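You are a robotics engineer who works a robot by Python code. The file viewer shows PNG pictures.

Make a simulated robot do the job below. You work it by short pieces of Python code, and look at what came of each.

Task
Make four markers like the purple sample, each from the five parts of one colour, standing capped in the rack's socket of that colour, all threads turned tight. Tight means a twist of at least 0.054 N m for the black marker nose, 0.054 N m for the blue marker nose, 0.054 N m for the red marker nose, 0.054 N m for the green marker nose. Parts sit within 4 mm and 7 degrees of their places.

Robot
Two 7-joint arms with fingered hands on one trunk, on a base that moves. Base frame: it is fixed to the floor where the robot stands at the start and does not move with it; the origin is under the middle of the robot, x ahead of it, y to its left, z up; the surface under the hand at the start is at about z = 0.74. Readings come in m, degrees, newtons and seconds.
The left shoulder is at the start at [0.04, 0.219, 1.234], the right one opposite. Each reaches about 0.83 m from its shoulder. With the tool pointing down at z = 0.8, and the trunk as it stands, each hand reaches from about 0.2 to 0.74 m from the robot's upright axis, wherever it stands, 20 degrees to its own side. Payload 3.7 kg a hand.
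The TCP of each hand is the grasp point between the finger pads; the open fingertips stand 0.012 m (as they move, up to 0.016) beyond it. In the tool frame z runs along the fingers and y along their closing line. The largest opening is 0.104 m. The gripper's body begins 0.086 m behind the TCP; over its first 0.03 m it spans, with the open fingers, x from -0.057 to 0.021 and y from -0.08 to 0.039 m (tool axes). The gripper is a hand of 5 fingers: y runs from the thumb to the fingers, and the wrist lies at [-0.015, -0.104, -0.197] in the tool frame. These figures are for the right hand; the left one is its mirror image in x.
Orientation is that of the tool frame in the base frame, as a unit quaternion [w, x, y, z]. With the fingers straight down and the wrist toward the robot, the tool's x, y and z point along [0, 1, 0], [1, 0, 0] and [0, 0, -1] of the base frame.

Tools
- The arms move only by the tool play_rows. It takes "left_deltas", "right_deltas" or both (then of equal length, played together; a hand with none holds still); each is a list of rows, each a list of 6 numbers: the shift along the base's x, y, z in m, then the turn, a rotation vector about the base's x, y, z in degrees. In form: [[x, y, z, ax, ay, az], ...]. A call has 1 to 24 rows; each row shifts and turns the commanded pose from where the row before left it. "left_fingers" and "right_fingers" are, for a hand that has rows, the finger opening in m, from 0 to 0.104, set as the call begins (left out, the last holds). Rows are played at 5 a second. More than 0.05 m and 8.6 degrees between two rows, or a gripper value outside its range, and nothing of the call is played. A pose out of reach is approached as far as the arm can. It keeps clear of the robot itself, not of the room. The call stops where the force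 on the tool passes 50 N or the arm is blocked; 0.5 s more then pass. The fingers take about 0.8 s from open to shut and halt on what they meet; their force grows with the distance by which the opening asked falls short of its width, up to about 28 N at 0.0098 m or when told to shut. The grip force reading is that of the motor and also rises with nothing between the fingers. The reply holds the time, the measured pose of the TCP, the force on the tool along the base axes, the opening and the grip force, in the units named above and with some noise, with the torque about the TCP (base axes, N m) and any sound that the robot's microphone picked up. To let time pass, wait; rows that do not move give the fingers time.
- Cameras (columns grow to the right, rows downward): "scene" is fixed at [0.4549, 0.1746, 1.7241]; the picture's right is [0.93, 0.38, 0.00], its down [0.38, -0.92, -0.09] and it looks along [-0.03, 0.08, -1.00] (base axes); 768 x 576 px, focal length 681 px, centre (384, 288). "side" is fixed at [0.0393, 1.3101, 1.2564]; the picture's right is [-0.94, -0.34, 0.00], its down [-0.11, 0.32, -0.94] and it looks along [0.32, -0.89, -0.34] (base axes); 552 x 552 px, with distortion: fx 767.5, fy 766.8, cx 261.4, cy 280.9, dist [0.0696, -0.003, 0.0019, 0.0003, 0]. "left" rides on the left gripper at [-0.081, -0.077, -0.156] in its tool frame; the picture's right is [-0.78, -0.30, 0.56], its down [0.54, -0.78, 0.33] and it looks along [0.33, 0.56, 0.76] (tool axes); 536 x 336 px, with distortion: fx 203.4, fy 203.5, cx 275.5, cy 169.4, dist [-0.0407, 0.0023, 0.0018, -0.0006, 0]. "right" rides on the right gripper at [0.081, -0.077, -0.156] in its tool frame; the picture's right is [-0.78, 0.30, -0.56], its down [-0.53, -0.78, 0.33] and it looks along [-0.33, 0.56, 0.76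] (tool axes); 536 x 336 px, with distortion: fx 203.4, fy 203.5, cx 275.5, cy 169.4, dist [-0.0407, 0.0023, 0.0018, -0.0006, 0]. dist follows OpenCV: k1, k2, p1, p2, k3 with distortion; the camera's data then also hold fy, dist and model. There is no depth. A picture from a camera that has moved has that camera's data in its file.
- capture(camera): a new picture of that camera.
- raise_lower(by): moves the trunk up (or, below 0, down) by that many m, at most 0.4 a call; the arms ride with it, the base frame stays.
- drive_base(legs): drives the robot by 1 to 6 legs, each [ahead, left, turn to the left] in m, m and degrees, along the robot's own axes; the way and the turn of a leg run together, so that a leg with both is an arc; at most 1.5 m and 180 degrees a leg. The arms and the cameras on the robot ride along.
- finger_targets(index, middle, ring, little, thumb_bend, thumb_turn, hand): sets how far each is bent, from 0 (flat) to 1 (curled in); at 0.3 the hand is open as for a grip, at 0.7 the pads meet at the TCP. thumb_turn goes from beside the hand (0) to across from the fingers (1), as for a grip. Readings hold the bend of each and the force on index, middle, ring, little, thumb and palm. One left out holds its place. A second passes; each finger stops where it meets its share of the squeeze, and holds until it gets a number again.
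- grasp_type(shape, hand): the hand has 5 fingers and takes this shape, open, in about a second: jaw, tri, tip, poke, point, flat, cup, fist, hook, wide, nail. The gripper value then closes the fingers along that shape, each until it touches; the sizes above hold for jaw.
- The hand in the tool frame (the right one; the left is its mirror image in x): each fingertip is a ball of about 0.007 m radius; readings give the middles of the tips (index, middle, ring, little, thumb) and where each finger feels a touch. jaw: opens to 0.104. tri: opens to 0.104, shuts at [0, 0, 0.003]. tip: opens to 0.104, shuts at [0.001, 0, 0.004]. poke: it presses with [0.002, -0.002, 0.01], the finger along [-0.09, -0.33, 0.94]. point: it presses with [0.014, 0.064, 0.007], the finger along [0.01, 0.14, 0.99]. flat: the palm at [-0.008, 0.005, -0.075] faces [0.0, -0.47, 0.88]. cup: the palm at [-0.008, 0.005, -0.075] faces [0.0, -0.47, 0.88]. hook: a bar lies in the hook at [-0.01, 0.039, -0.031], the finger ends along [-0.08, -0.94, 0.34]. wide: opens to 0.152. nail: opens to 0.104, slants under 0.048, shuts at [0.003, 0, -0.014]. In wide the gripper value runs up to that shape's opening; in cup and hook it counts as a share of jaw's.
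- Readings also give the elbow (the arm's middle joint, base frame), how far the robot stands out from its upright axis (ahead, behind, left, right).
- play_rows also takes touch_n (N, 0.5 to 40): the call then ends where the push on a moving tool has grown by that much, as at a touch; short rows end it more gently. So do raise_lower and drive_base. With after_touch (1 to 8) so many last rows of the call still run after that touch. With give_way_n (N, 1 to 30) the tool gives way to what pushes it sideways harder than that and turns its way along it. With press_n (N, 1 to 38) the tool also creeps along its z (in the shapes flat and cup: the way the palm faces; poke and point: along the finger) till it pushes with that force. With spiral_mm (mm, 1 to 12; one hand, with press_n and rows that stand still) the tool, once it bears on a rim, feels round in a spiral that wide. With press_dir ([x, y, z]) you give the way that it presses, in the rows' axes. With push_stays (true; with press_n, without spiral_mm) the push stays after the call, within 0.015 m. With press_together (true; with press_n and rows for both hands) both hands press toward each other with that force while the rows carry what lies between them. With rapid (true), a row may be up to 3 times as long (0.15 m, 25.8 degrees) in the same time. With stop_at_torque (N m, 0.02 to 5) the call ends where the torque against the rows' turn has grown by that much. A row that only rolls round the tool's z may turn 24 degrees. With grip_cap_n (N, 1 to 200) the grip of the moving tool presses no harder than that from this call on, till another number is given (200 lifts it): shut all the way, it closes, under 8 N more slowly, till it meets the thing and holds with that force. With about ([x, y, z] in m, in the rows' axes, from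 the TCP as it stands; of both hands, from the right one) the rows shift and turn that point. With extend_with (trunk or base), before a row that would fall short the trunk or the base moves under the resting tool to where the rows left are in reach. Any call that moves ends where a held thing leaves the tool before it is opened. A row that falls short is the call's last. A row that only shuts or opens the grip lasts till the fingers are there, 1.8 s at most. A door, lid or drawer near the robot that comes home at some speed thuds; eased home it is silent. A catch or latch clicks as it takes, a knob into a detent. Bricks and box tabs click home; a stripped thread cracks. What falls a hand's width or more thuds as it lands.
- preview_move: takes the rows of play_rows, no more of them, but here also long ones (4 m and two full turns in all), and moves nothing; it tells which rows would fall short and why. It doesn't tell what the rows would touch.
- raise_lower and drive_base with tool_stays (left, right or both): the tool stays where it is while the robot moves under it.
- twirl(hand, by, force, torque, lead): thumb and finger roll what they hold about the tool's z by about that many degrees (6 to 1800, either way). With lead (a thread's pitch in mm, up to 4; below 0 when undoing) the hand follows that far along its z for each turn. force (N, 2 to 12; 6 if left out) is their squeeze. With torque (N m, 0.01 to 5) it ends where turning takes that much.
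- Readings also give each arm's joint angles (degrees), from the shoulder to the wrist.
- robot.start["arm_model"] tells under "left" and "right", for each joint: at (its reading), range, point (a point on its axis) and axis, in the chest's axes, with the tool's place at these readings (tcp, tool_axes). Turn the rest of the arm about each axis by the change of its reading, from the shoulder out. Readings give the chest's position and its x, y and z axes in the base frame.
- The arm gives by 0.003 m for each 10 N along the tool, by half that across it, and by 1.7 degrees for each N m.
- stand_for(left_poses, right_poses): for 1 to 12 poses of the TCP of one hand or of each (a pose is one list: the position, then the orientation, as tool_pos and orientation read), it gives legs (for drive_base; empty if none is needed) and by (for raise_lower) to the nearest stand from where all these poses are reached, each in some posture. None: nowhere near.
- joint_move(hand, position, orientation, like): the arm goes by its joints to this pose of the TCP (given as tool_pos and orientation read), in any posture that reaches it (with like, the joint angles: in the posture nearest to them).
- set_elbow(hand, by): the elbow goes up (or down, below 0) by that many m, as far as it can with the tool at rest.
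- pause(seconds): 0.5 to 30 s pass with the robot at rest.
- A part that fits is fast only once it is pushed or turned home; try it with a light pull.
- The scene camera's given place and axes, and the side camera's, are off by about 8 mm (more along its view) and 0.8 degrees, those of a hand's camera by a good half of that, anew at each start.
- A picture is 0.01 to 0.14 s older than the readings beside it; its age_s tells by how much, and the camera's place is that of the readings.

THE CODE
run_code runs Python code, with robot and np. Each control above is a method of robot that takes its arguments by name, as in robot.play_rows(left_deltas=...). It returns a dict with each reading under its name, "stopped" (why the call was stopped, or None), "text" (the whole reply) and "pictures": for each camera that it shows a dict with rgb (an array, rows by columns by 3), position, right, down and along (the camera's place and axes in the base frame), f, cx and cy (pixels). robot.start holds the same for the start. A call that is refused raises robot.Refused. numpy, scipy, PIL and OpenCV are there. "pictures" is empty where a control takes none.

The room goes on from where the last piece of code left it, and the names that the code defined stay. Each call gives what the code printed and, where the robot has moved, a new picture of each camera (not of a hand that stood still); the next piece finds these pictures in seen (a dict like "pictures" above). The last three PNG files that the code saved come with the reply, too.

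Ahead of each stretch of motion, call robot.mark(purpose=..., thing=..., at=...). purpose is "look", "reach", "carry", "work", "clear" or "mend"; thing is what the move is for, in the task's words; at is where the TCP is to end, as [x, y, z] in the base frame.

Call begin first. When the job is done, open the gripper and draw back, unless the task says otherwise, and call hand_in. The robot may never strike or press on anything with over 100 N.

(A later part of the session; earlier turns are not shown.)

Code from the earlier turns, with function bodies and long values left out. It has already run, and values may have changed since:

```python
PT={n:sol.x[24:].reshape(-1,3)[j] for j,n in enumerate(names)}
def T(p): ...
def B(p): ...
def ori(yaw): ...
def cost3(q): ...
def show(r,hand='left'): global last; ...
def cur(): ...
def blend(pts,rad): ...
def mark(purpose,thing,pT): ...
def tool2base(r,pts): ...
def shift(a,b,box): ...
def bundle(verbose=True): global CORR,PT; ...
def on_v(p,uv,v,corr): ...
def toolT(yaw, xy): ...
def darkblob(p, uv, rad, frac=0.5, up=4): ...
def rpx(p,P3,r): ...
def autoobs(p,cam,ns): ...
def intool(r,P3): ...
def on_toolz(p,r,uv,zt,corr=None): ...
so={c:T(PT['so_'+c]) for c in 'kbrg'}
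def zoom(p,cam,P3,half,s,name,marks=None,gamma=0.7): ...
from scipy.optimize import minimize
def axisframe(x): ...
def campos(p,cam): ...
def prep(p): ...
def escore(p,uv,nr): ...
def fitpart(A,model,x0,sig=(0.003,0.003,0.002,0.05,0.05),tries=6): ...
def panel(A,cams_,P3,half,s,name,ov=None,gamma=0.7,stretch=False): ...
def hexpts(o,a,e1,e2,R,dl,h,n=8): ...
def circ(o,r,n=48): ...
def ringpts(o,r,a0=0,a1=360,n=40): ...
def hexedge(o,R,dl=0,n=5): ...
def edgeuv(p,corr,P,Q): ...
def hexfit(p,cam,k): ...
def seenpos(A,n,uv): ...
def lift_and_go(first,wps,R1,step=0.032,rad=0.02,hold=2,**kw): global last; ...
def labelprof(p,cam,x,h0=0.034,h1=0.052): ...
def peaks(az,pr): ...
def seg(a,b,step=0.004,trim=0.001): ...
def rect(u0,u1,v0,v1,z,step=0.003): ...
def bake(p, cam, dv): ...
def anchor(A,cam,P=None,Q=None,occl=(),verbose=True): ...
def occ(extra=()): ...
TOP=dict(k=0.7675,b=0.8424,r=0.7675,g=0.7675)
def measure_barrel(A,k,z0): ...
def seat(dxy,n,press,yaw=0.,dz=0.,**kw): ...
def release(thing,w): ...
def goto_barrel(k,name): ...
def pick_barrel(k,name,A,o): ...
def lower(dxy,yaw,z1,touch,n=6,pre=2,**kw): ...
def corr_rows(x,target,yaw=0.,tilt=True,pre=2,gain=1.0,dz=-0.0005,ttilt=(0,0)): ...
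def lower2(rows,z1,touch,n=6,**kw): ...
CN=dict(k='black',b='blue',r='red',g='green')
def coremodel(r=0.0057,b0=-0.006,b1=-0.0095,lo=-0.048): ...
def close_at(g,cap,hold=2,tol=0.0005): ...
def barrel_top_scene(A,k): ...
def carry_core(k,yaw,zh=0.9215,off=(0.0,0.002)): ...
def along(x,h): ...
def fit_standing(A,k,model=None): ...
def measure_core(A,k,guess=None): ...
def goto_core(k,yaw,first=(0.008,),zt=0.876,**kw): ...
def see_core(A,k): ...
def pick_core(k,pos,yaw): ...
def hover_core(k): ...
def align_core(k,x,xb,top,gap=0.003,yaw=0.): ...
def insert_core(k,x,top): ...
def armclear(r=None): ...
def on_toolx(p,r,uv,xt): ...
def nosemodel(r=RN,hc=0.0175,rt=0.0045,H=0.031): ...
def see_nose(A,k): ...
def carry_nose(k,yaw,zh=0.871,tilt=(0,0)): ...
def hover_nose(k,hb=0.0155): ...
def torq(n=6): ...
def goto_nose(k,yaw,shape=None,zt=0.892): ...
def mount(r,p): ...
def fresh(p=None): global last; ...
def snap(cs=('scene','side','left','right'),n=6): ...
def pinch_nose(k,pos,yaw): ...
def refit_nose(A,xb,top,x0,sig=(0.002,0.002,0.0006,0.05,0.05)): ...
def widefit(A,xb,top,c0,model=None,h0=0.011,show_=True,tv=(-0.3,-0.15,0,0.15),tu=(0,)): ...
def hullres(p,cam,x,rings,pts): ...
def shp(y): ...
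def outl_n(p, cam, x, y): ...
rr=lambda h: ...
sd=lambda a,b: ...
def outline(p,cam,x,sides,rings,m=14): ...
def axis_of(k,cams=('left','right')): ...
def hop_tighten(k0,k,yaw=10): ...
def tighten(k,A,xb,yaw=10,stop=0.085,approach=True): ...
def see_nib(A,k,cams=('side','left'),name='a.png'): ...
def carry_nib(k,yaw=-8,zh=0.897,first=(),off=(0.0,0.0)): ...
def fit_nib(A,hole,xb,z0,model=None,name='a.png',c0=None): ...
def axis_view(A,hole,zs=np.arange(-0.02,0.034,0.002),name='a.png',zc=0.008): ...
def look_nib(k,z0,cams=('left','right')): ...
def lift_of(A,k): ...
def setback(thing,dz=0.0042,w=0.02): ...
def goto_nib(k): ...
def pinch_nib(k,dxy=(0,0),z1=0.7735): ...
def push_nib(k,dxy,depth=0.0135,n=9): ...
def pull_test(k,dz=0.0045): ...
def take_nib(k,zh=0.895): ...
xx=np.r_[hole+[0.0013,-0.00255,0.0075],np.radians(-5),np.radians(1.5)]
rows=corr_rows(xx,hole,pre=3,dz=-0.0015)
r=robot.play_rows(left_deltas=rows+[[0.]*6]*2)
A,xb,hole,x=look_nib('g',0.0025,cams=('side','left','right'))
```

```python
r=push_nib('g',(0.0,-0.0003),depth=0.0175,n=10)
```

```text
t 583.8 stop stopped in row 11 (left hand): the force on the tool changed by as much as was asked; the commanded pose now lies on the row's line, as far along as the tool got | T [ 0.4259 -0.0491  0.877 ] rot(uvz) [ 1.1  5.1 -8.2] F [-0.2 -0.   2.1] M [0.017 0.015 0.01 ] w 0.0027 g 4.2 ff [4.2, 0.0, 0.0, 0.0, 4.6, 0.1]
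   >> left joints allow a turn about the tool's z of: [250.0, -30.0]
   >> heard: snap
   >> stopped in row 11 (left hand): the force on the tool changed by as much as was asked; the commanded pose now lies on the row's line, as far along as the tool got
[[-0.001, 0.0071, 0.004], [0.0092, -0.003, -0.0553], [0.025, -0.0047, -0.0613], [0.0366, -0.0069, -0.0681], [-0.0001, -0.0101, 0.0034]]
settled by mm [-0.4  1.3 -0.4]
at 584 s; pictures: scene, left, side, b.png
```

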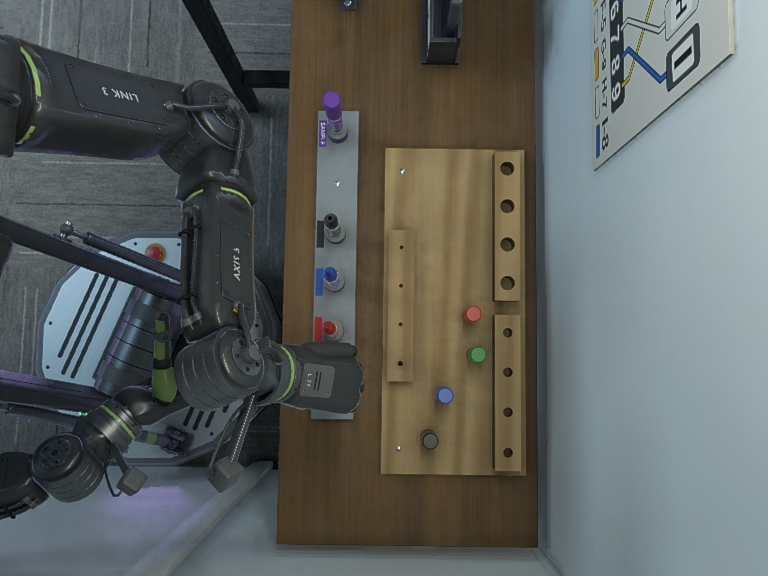

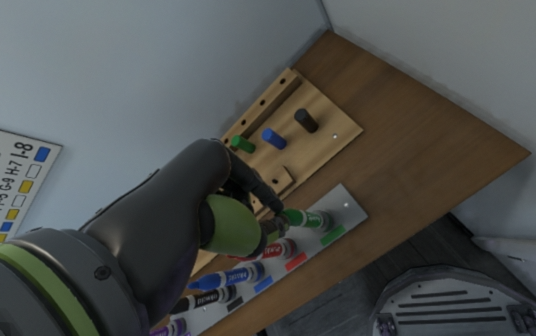

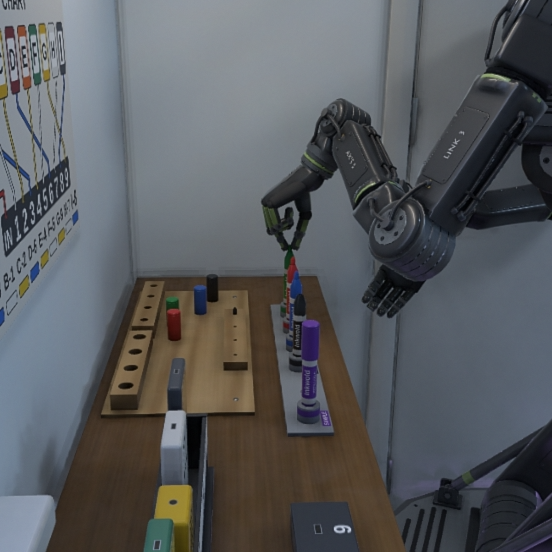

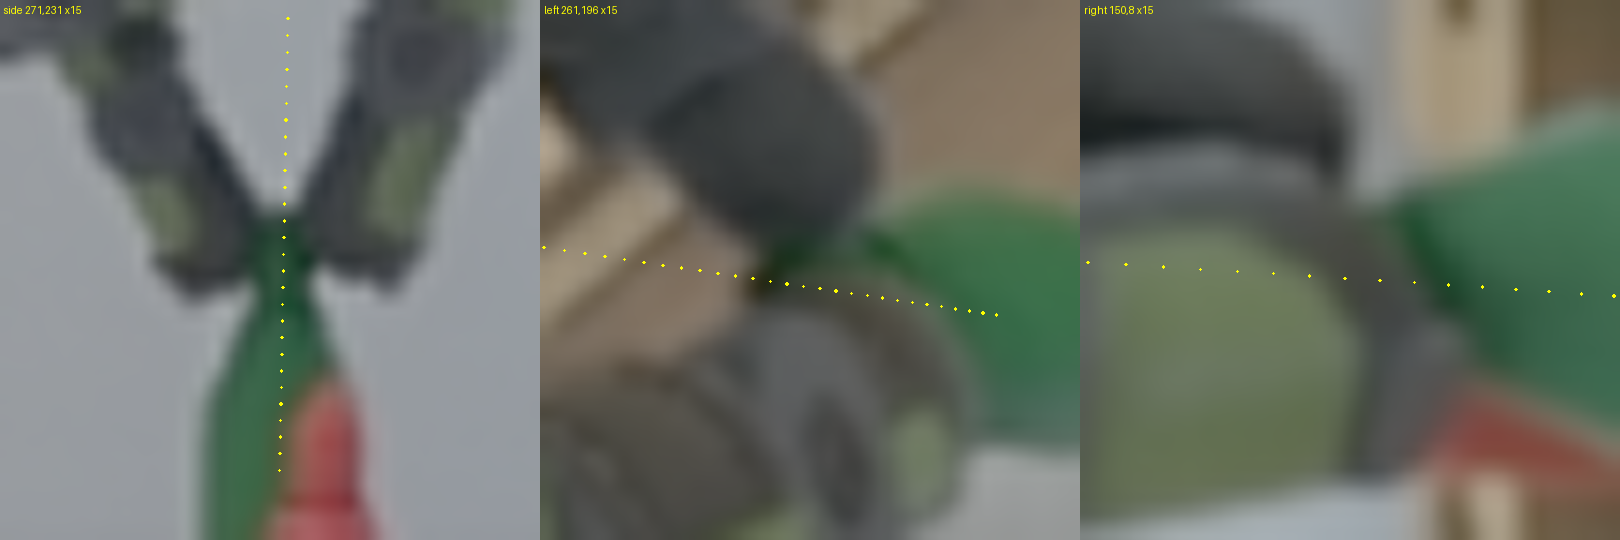

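```python
xx=pull_test('g',0.004)
assert xx[2]-0.7488>0.0012,'marker did not follow'
TOP['g']=0.8775
setback('green marker nib',0.0039)
A,pos=goto_nib('k')
```

```text
t 584.6 stop None | T [ 0.4239 -0.0478  0.8807] rot(uvz) [ 1.1  5.1 -8.2] F [ 0.4 -0.1 -0.3] M [ 0.004  0.009 -0.01 ] w 0.0014 g 2.8 ff [2.7, 0.0, 0.1, 0.0, 2.5, 0.0]
   >> left joints allow a turn about the tool's z of: [250.0, -10.0]
settled by mm [ 1.1  0.1 -0.2]
g marker foot vs seat mm [0.08 0.35 3.6 ] tilt [-0.65 -0.33]
t 585.6 stop None | T [ 0.4255 -0.049   0.8778] rot(uvz) [ 1.1  5.1 -8.2] F [0.1 0.4 0.8] M [ 0.017  0.015 -0.01 ] w 0.0014 g 3.1 ff [2.9, 0.0, 0.0, 0.0, 3.0, 0.0]
   >> left joints allow a turn about the tool's z of: [250.0, -30.0]
t 586.9 stop None | T [ 0.4254 -0.0487  0.8773] rot(uvz) [ 1.1  5.1 -8.2] F [-0.1  0.5 -0.5] M [ 0.006 -0.013  0.02 ] w 0.0229 g 0.0 ff [0.1, 0.0, 0.0, 0.0, 0.0, 0.1]
   >> left joints allow a turn about the tool's z of: [250.0, -30.0]
t 589.7 stop None | T [ 0.5183 -0.0188  0.7755] rot(uvz) [  0.2  -0.  -39.9] F [-0.1 -0.3 -0.3] M [0.011 0.028 0.02 ] w 0.0226 g 0.0 ff [0.0, 0.1, 0.0, 0.1, 0.1, 0.0]
   >> left joints allow a turn about the tool's z of: [140.0, -180.0]
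[[-0.0006, 0.0168, 0.0043], [0.01, -0.0048, -0.0478], [0.025, -0.0073, -0.056], [0.0358, -0.0078, -0.0617], [-0.0001, -0.0176, 0.0032]]
forearm axis to tops [('samp', 0.157), ('k', 0.12), ('b', 0.098), ('r', 0.104), ('g', 0.144)]
settled by mm [ 0.5 -0.  -1. ]
nib in tool by readings [-1.9956  1.9223  7.9936]
at 590 s; pictures: scene, left, side, b.png, a.png
```

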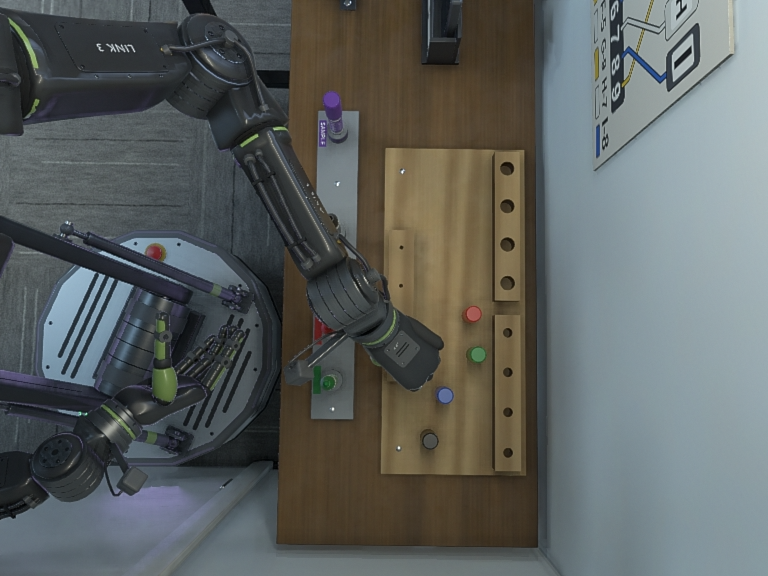

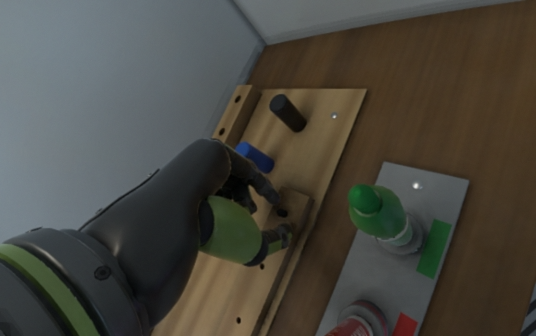

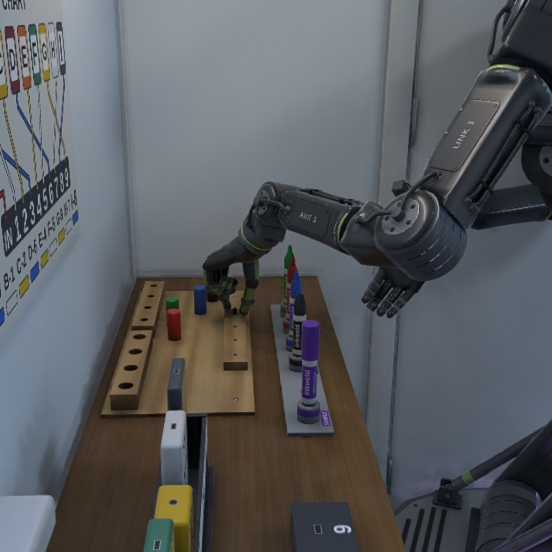

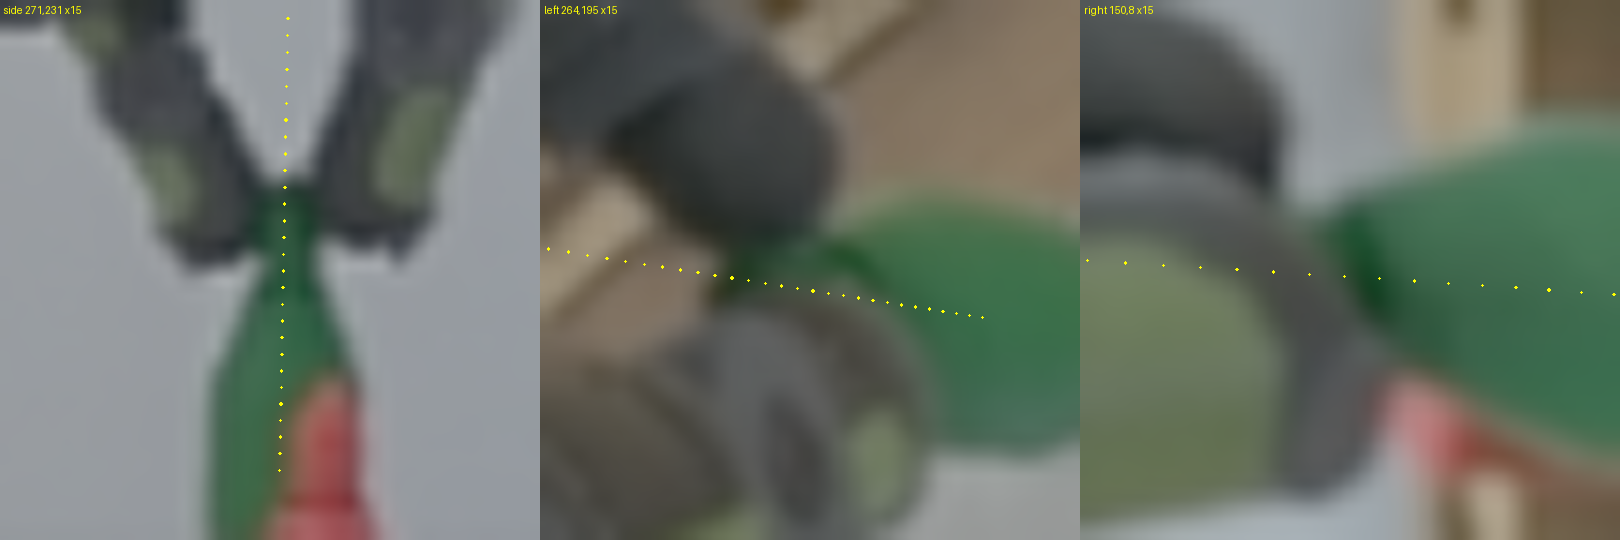

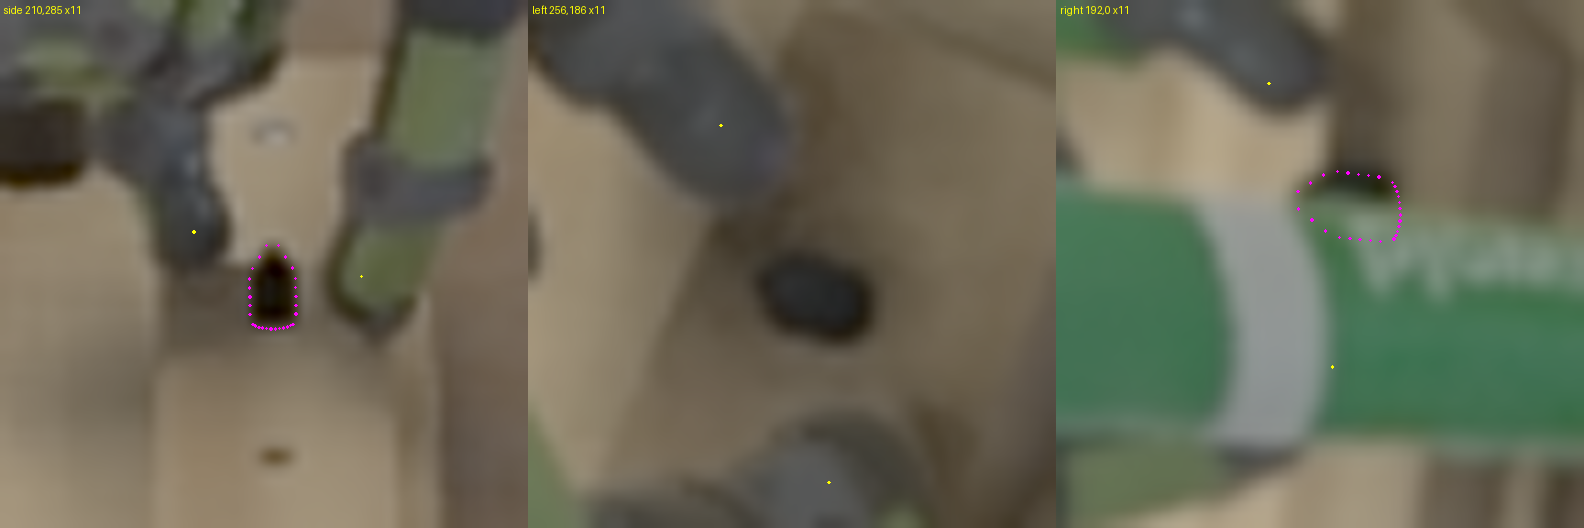

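```python
pinch_nib('k',(0.0003,-0.0022),z1=0.7742)
```

```text
t 591.0 stop None | T [ 0.5192 -0.0233  0.7711] rot(uvz) [  0.3   0.  -39.8] F [-0.6 -0.4 -0.1] M [ 0.002 -0.022  0.01 ] w 0.0212 g 0.0 ff [0.0, 0.0, 0.0, 0.0, 0.0, 0.0]
   >> left joints allow a turn about the tool's z of: [130.0, -170.0]
t 592.5 stop None | T [ 0.5187 -0.0229  0.7727] rot(uvz) [  0.1  -0.1 -39.9] F [-0.3  1.2  3.3] M [0.005 0.041 0.03 ] w 0.0014 g 5.7 ff [5.5, 0.0, 0.0, 0.0, 8.3, 0.0]
   >> left joints allow a turn about the tool's z of: [130.0, -170.0]
[[-0.002, 0.0081, 0.0044], [0.0091, -0.0041, -0.0525], [0.0251, -0.0072, -0.0591], [0.0345, -0.0081, -0.066], [-0.0002, -0.0099, 0.0026]]
settled by mm [ 0.5  1.6 -0.2]
at 593 s; pictures: scene, left, side, a.png
```

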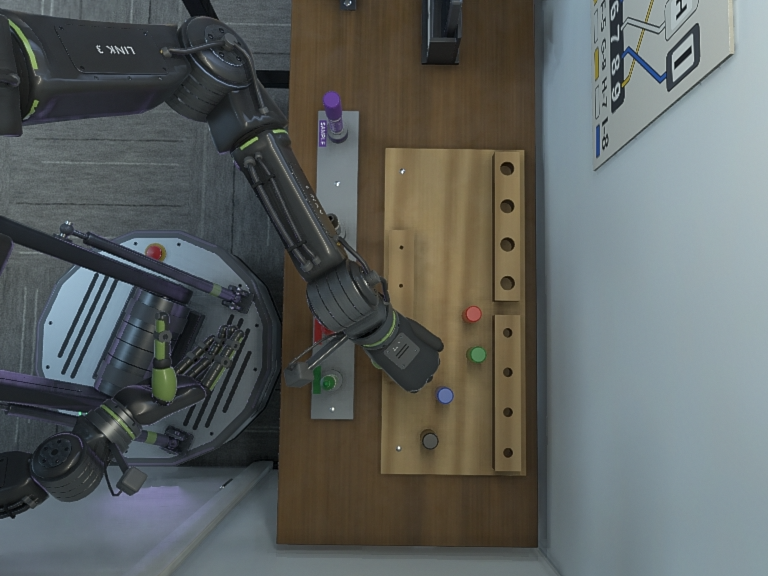

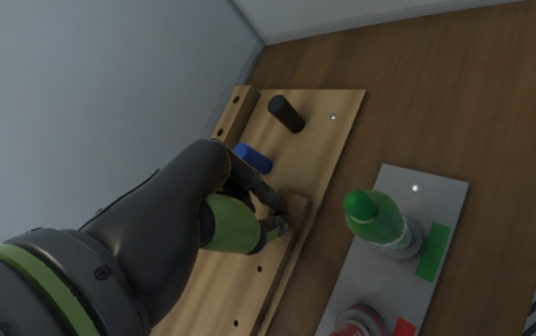

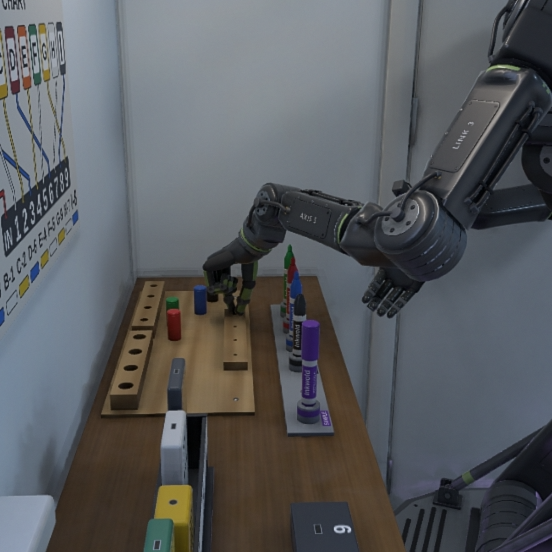

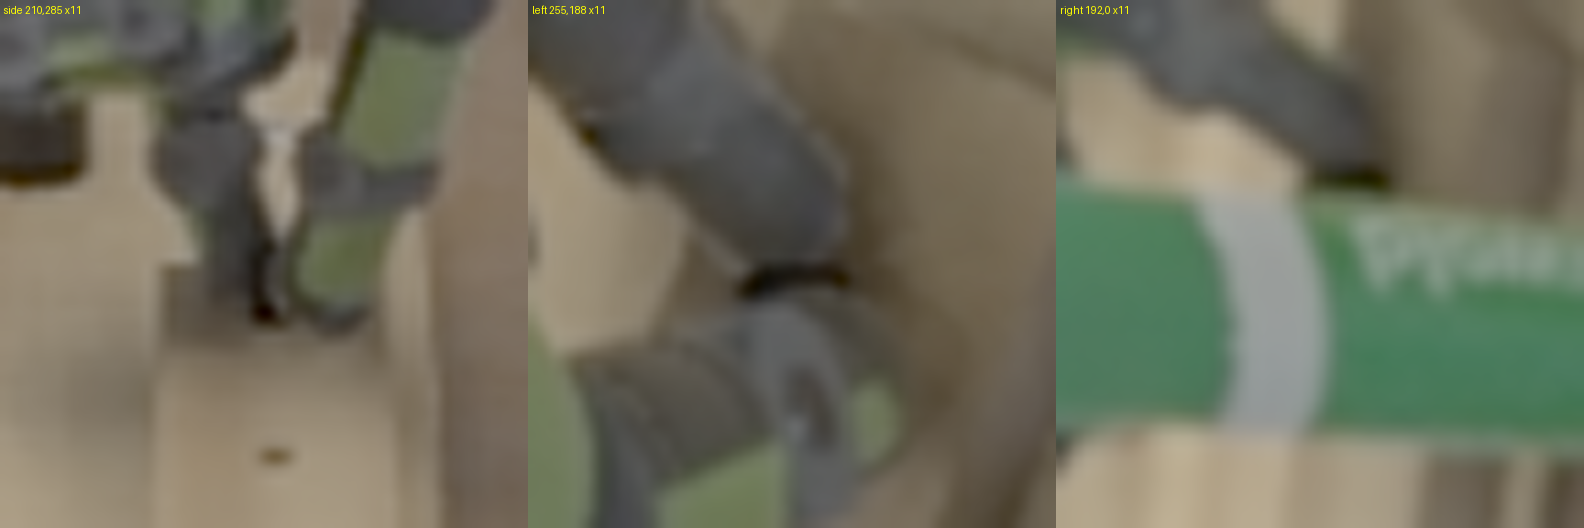

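```python
take_nib('k')
A,xb,hole,x=look_nib('k',0.006,cams=('side','left','right'))
```

```text
t 594.0 stop None | T [ 0.5191 -0.0234  0.7993] rot(uvz) [  0.2  -0.1 -39.8] F [ 0.6 -0.8  0.2] M [-0.017 -0.015 -0.02 ] w 0.0009 g 2.9 ff [3.2, 0.0, 0.0, 0.1, 3.5, 0.0]
   >> left joints allow a turn about the tool's z of: [180.0, -130.0]
[[-0.0015, 0.0088, 0.0043], [0.0081, -0.0027, -0.0539], [0.0249, -0.0063, -0.0606], [0.0371, -0.0071, -0.0665], [0.0, -0.0094, 0.0038]]
t 597.2 stop None | T [0.4216 0.1629 0.8962] rot(uvz) [-0.4 -0.3 -8.5] F [ 0.6 -0.6 -0.8] M [0.02  0.024 0.   ] w 0.0013 g 2.8 ff [3.0, 0.1, 0.0, 0.0, 3.2, 0.0]
   >> left joints allow a turn about the tool's z of: [210.0, -40.0]
[[-0.0013, 0.0098, 0.0045], [0.0084, -0.0033, -0.0522], [0.0249, -0.0063, -0.0606], [0.0371, -0.0071, -0.0665], [-0.0011, -0.0084, 0.003]] [-14.4, 68.7, -14.6, 140.3, 19.6, -73.1, 69.9]
settled by mm [-1.3  0.6  0.6]
barrel foot [0.62 0.24 0.49] top [0.03 0.29 0.38] tilt [-0.36  0.03]
nib foot - hole mm [-4.66  1.45  8.78] tilt [8.7 2.3] head in tool [2.127  0.6008 4.7068]
at 597 s; pictures: scene, left, side, a.png, b.png
```

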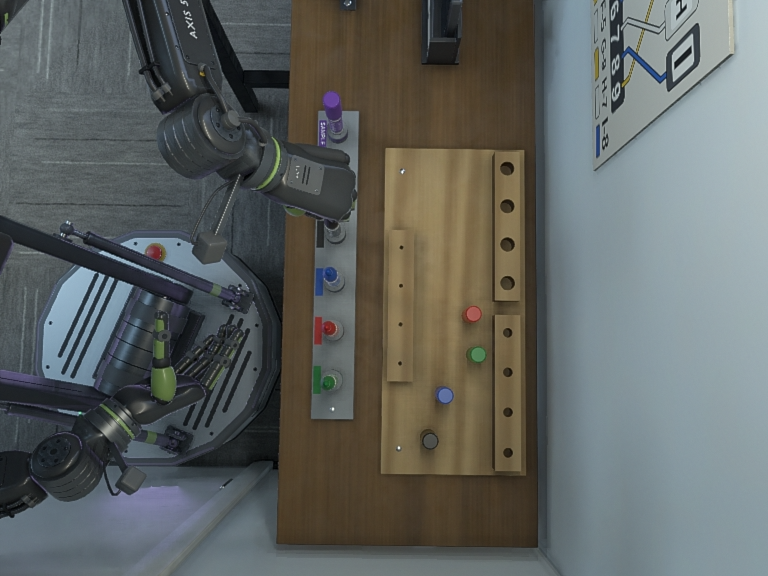

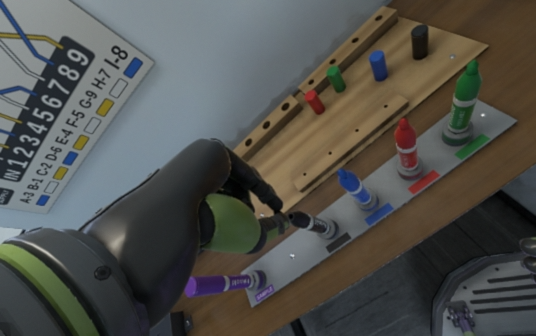

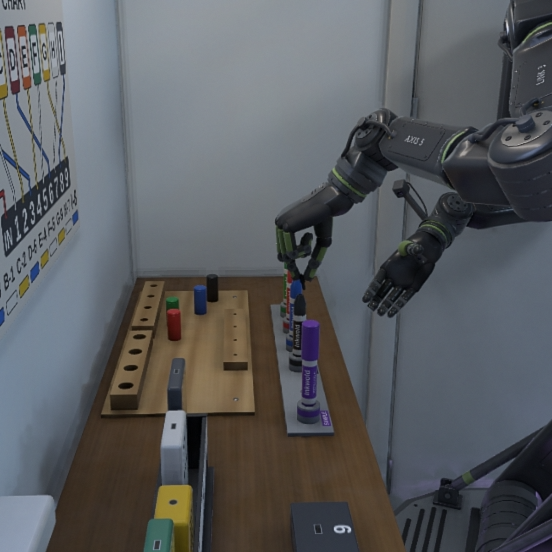

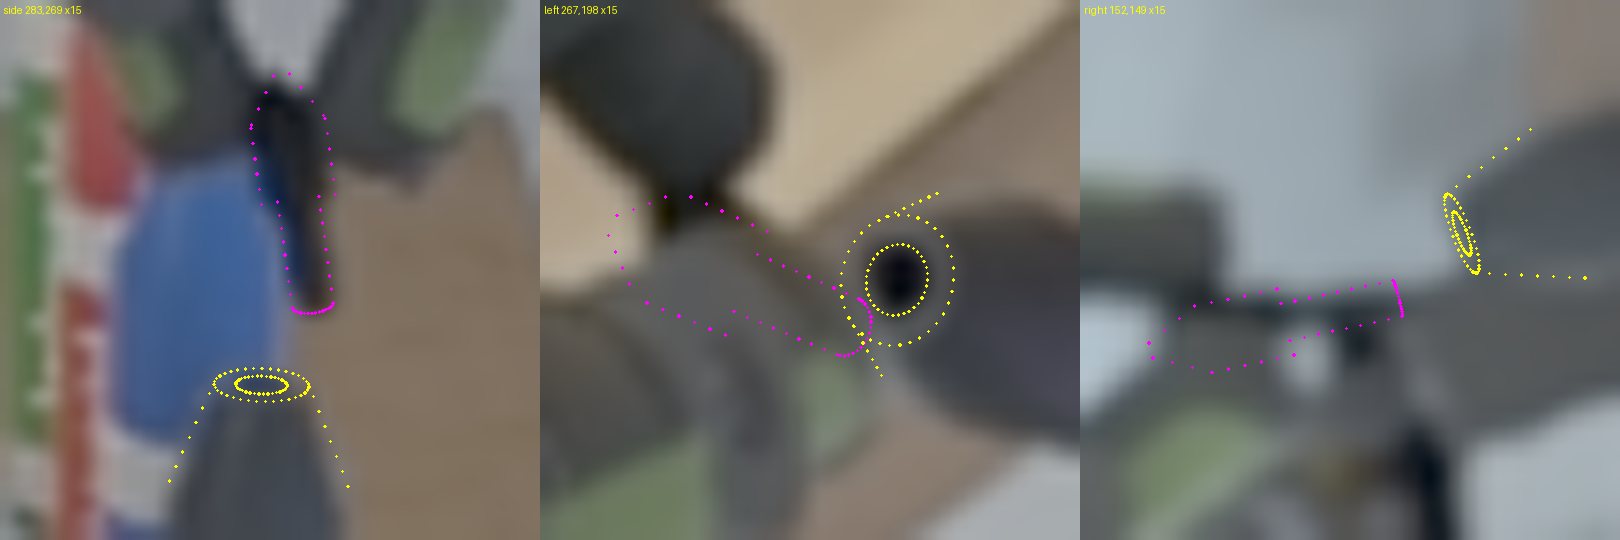

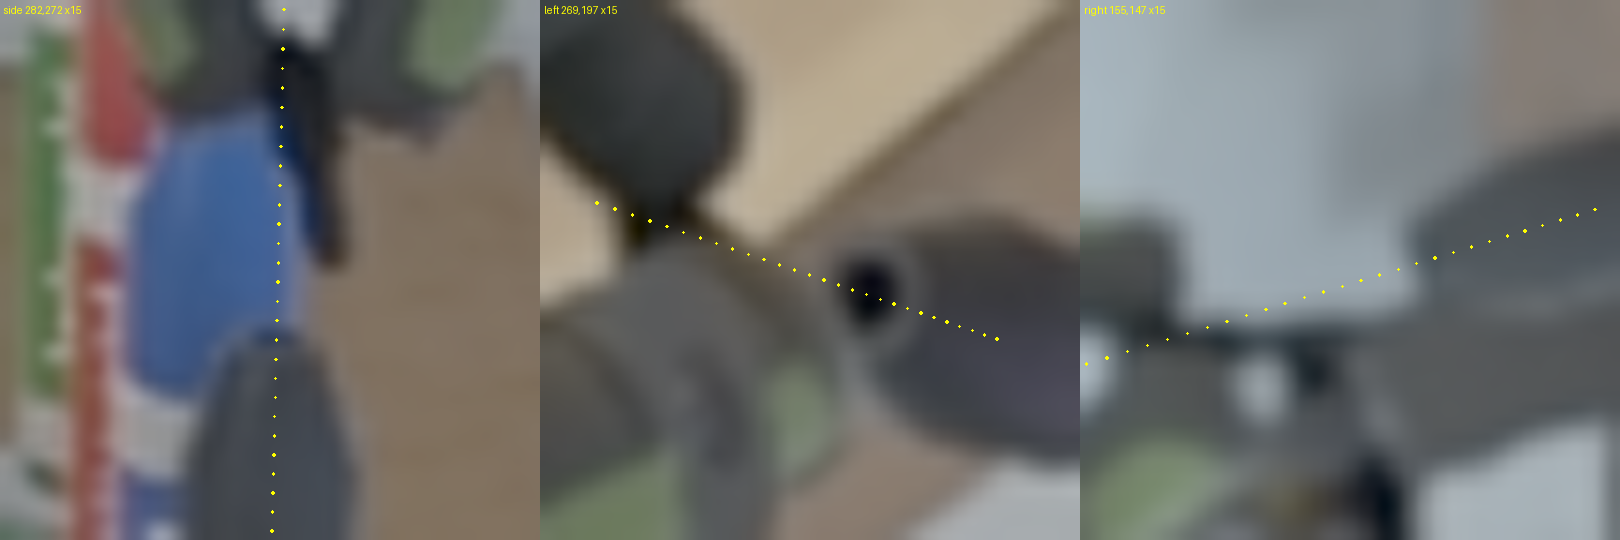

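```python
xx=np.r_[hole+[-0.0049,0.0016,0.0088],np.radians(8),np.radians(0)]
rows=corr_rows(xx,hole,pre=4,dz=-0.0009)
print(robot.preview_move(left_deltas=rows)['text'][:60])
r=robot.play_rows(left_deltas=rows+[[0.]*6]*2);show(r);print(r['left_fingertips'],r['left_joint angles'])
A,xb,hole,x=look_nib('k',0.005,cams=('side','left','right'))
```

```text
every row is in reach
left fingertips at the last pose, as n
t 598.6 stop None | T [0.4228 0.1619 0.8922] rot(uvz) [ 0.5 -8.  -8.6] F [ 0.5 -0.1 -0.3] M [ 0.006 -0.013  0.   ] w 0.0019 g 2.5 ff [3.0, 0.0, 0.0, 0.0, 3.4, 0.1]
   >> left joints allow a turn about the tool's z of: [220.0, -50.0]
[[-0.0008, 0.0083, 0.0037], [0.0084, -0.0033, -0.0522], [0.0249, -0.0063, -0.0606], [0.0371, -0.0071, -0.0665], [-0.0004, -0.009, 0.0035]] [-19.9, 65.8, -15.8, 141.6, 4.1, -71.3, 72.8]
barrel foot [0.36 0.16 0.49] top [0.17 0.23 0.39] tilt [-0.11  0.04]
nib foot - hole mm [-0.06 -0.07  4.3 ] tilt [1.3 2.7] head in tool [ 1.7512 -0.4521  4.6927]
at 599 s; pictures: scene, left, side, a.png, b.png
```

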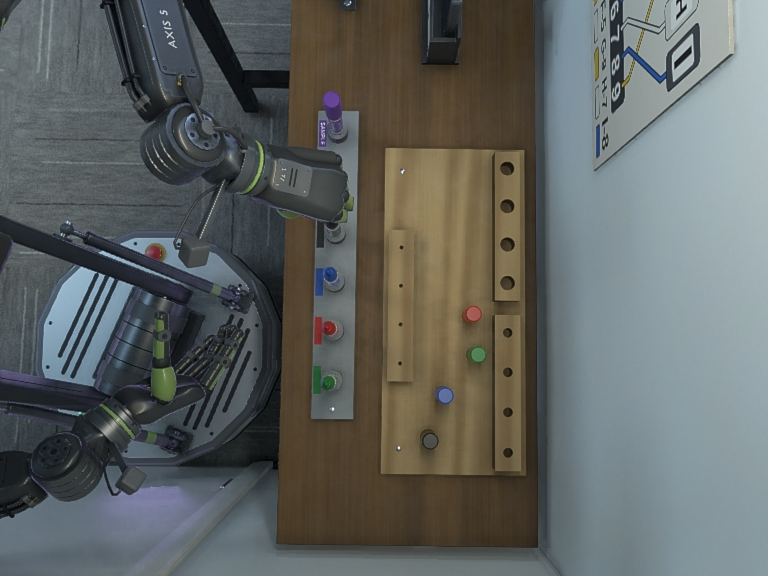

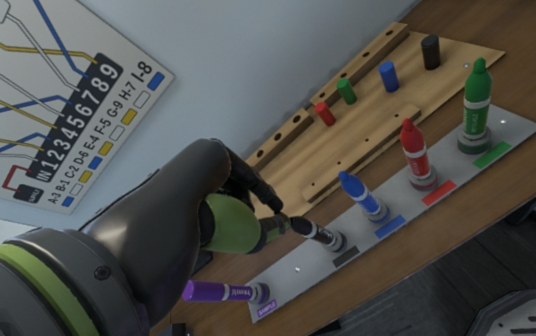

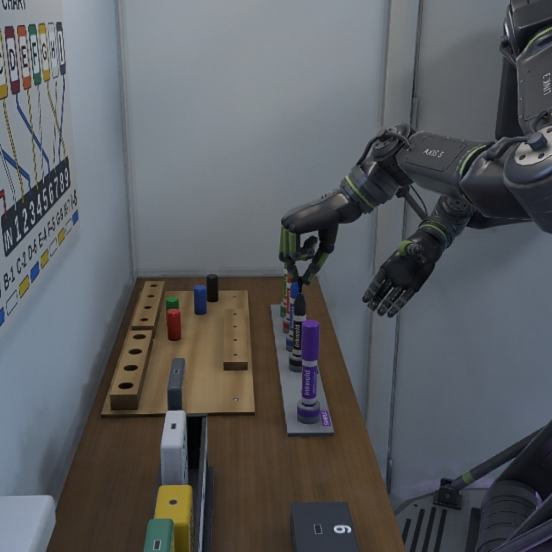

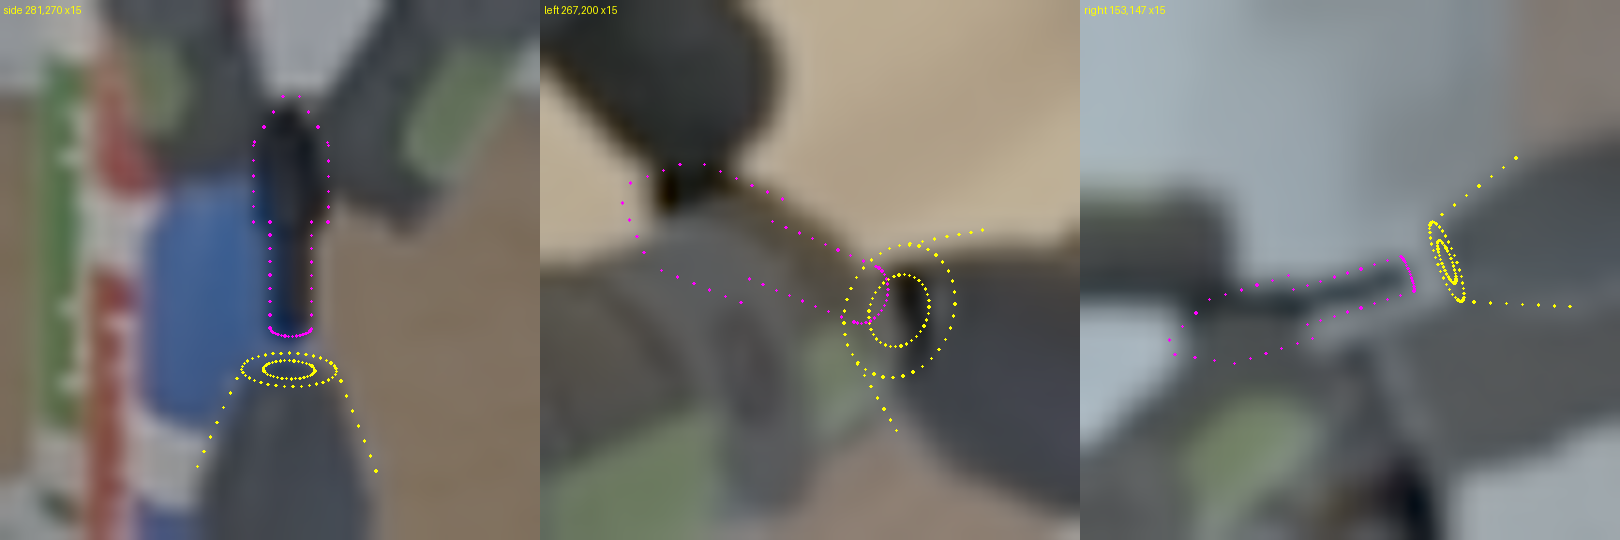

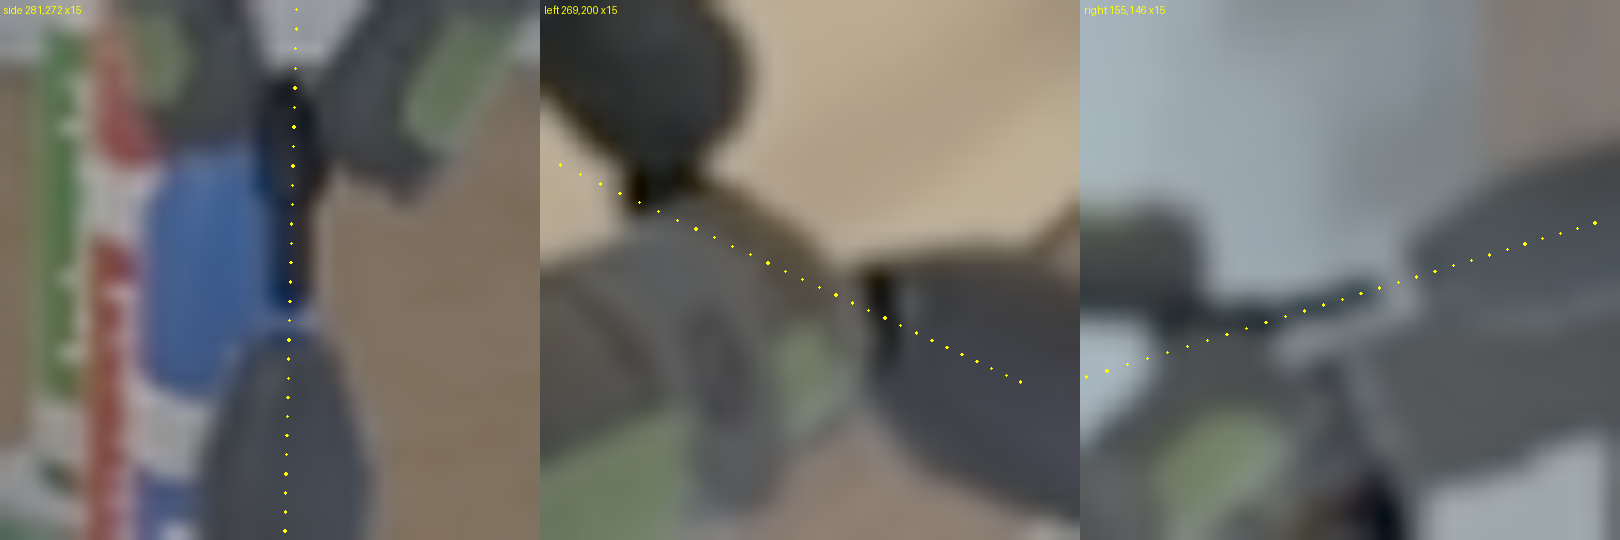

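```python
r=push_nib('k',(0.0,0.0),depth=0.018,n=10)
```

```text
t 601.7 stop stopped in row 11 (left hand): the force on the tool changed by as much as was asked; the commanded pose now lies on the row's line, as far along as the tool got | T [0.4244 0.1633 0.8763] rot(uvz) [ 0.5 -8.  -8.6] F [-0.6  0.1  2.6] M [ 0.046 -0.018 -0.02 ] w 0.0011 g 4.6 ff [5.0, 0.0, 0.0, 0.0, 4.9, 0.0]
   >> left joints allow a turn about the tool's z of: [200.0, -90.0]
   >> heard: snap
   >> stopped in row 11 (left hand): the force on the tool changed by as much as was asked; the commanded pose now lies on the row's line, as far along as the tool got
[[-0.001, 0.0083, 0.0046], [0.0084, -0.0023, -0.0554], [0.0255, -0.0053, -0.0628], [0.0375, -0.0058, -0.069], [-0.0003, -0.009, 0.0026]]
settled by mm [-0.4 -0.6 -0. ]
at 602 s; pictures: scene, left, side, b.png
```

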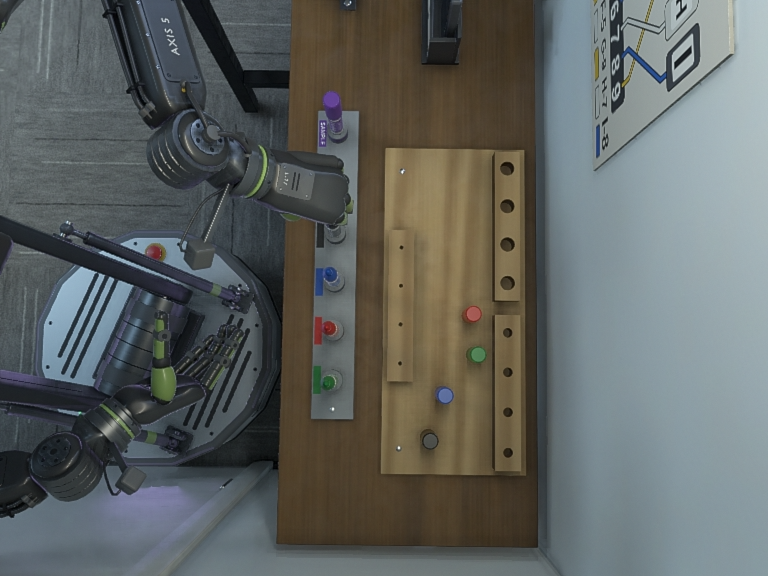

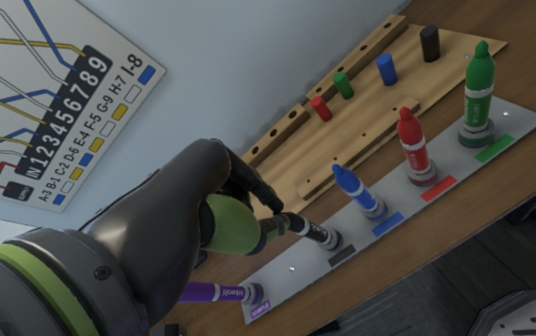

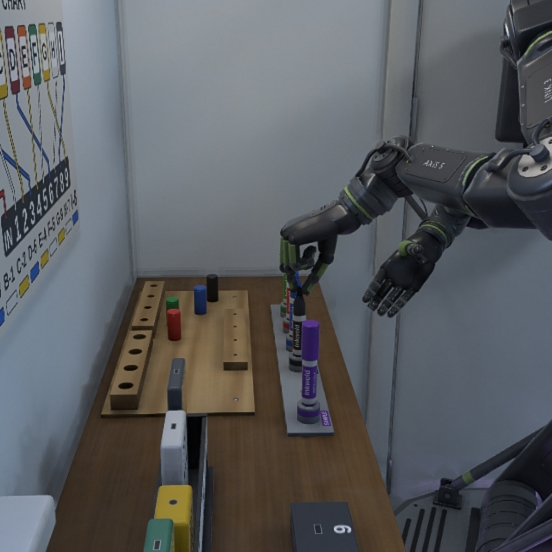

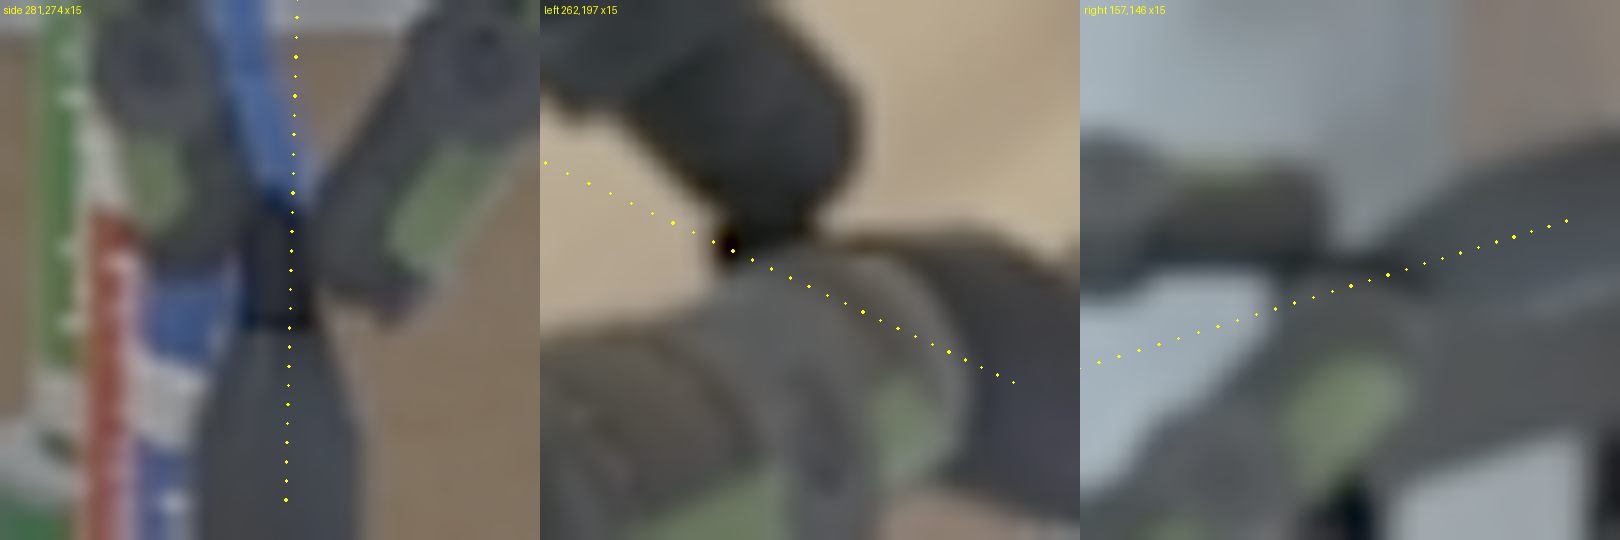

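```python
xx=pull_test('k',0.004)
assert xx[2]-0.7488>0.0012,'marker did not follow'
TOP['k']=0.8775
setback('black marker nib',0.0040)
YC=-10;TRI=(-0.0002,-0.0005)
p0,_=cur();g=T(PT['ca_r'])-toolT(YC,TRI);g[2]=0.786
mark('reach','red marker cap',g)
d=(p0-g)*[1,1,0];d/=np.linalg.norm(d)
r=lift_and_go([0.008,0.012],[[p0[0]+0.003,p0[1],0.908],g+d*0.10+[0,0,0.115],g+[0,0,0.04]],ori(YC),step=0.03,rad=0.03,hold=0)
r=robot.grasp_type(shape='tri',hand='left');show(r);print(r['left_fingertips']);armclear()
RC=0.01075;HC=0.048
CM={'side':([(0.002,RC,0.046,RC)],[(0.0,RC,-60,60),(HC,RC,120,240)]),'left':([(0.002,RC,0.046,RC)],[(0.0,RC,-60,60),(HC,RC,110,250)]),'scene':([],[(HC,RC,-180,180)])}
def see_cap(A,k,cams=('side','left','scene'),name='a.png'):
    base=T(PT['ca_'+k])
    def f(y): return -sum(escore(A[c],*outline(A[c],c,[base[0]+y[0]*1e-3,base[1]+y[1]*1e-3,0.745,0,0],*CM[c])) for c in cams)
    b=min((minimize(f,y0,method='Nelder-Mead',options=dict(initial_simplex=np.array(y0)+np.vstack([np.zeros(2),np.eye(2)*0.5]))) for y0 in [(0,0),(1,1),(-1,1),(1,-1),(-1,-1)]),key=lambda s:s.fun)
    pos=np.array([base[0]+b.x[0]*1e-3,base[1]+b.x[1]*1e-3,0.745]);print('cap seen at',b.x.round(2),pos)
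    ov={c:[((255,0,255),outline(A[c],c,np.r_[pos,0,0],*CM[c])[0])] for c in ('side','left')}
    panel(A,['side','left'],B(pos+[0,0,0.024]),36,8,name,ov,gamma=0.6);return pos
A=snap(('side','left','right'),8);anchor(A,'left',occl=occ());last=r
for c in (('side',),('left',),('side','left')): pos=see_cap(A,'r',c)
```

```text
t 602.5 stop None | T [0.4242 0.1618 0.8803] rot(uvz) [ 0.5 -7.9 -8.5] F [0.6 0.3 0.3] M [ 0.002  0.032 -0.01 ] w 0.0006 g 3.4 ff [2.9, 0.0, 0.0, 0.1, 3.2, 0.0]
   >> left joints allow a turn about the tool's z of: [200.0, -90.0]
settled by mm [ 0.2  0.9 -0.2]
k marker foot vs seat mm [0.58 0.23 3.08] tilt [-0.42  0.2 ]
t 603.6 stop None | T [0.4241 0.1614 0.8769] rot(uvz) [ 0.5 -8.  -8.6] F [0.3 0.4 1.4] M [0.026 0.011 0.03 ] w 0.0007 g 3.1 ff [3.4, 0.0, 0.0, 0.0, 3.7, 0.0]
   >> left joints allow a turn about the tool's z of: [200.0, -90.0]
t 605.1 stop None | T [0.4242 0.162  0.8768] rot(uvz) [ 0.5 -8.  -8.6] F [0.  0.1 0. ] M [0.041 0.048 0.04 ] w 0.0172 g 0.0 ff [0.0, 0.0, 0.0, 0.1, 0.1, 0.0]
   >> left joints allow a turn about the tool's z of: [200.0, -90.0]
t 608.9 stop None | T [0.6181 0.0463 0.8261] rot(uvz) [-0.1 -0.2 -9.6] F [ 0.4 -0.7  0.4] M [-0.013 -0.006 -0.02 ] w 0.0172 g 0.2 ff [0.1, 0.1, 0.1, 0.1, 0.1, 0.0]
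   >> left joints allow a turn about the tool's z of: [110.0, -120.0]
t 609.8 stop None | T [0.6169 0.0475 0.8266] rot(uvz) [-0.1 -0.1 -9.6] F [ 0.3 -0.4 -0.3] M [ 0.004  0.009 -0.03 ] w 0.0963 g 0.0 ff [0.1, 0.0, 0.0, 0.0, 0.0, 0.0]
[[-0.0083, 0.0553, 0.0041], [0.009, 0.0533, 0.004], [0.025, -0.0073, -0.0554], [0.0361, -0.0082, -0.0616], [-0.0004, -0.0586, 0.0023]]
forearm axis to tops [('samp', 0.158), ('k', 0.14), ('b', 0.154), ('r', 0.18), ('g', 0.216)]
settled by mm [ 0.7  2.2 -0.7]
anchor left 32 d mm [ 0.52  0.05 -0.1 ] deg [ 0.   -0.03 -0.01]
cap seen at [ 0.39 -1.34] [0.6178 0.0456 0.745 ]
cap seen at [0.47 3.5 ] [0.6179 0.0504 0.745 ]
cap seen at [0.04 2.98] [0.6175 0.0499 0.745 ]
at 611 s; pictures: scene, left, side, b.png, a.png
```

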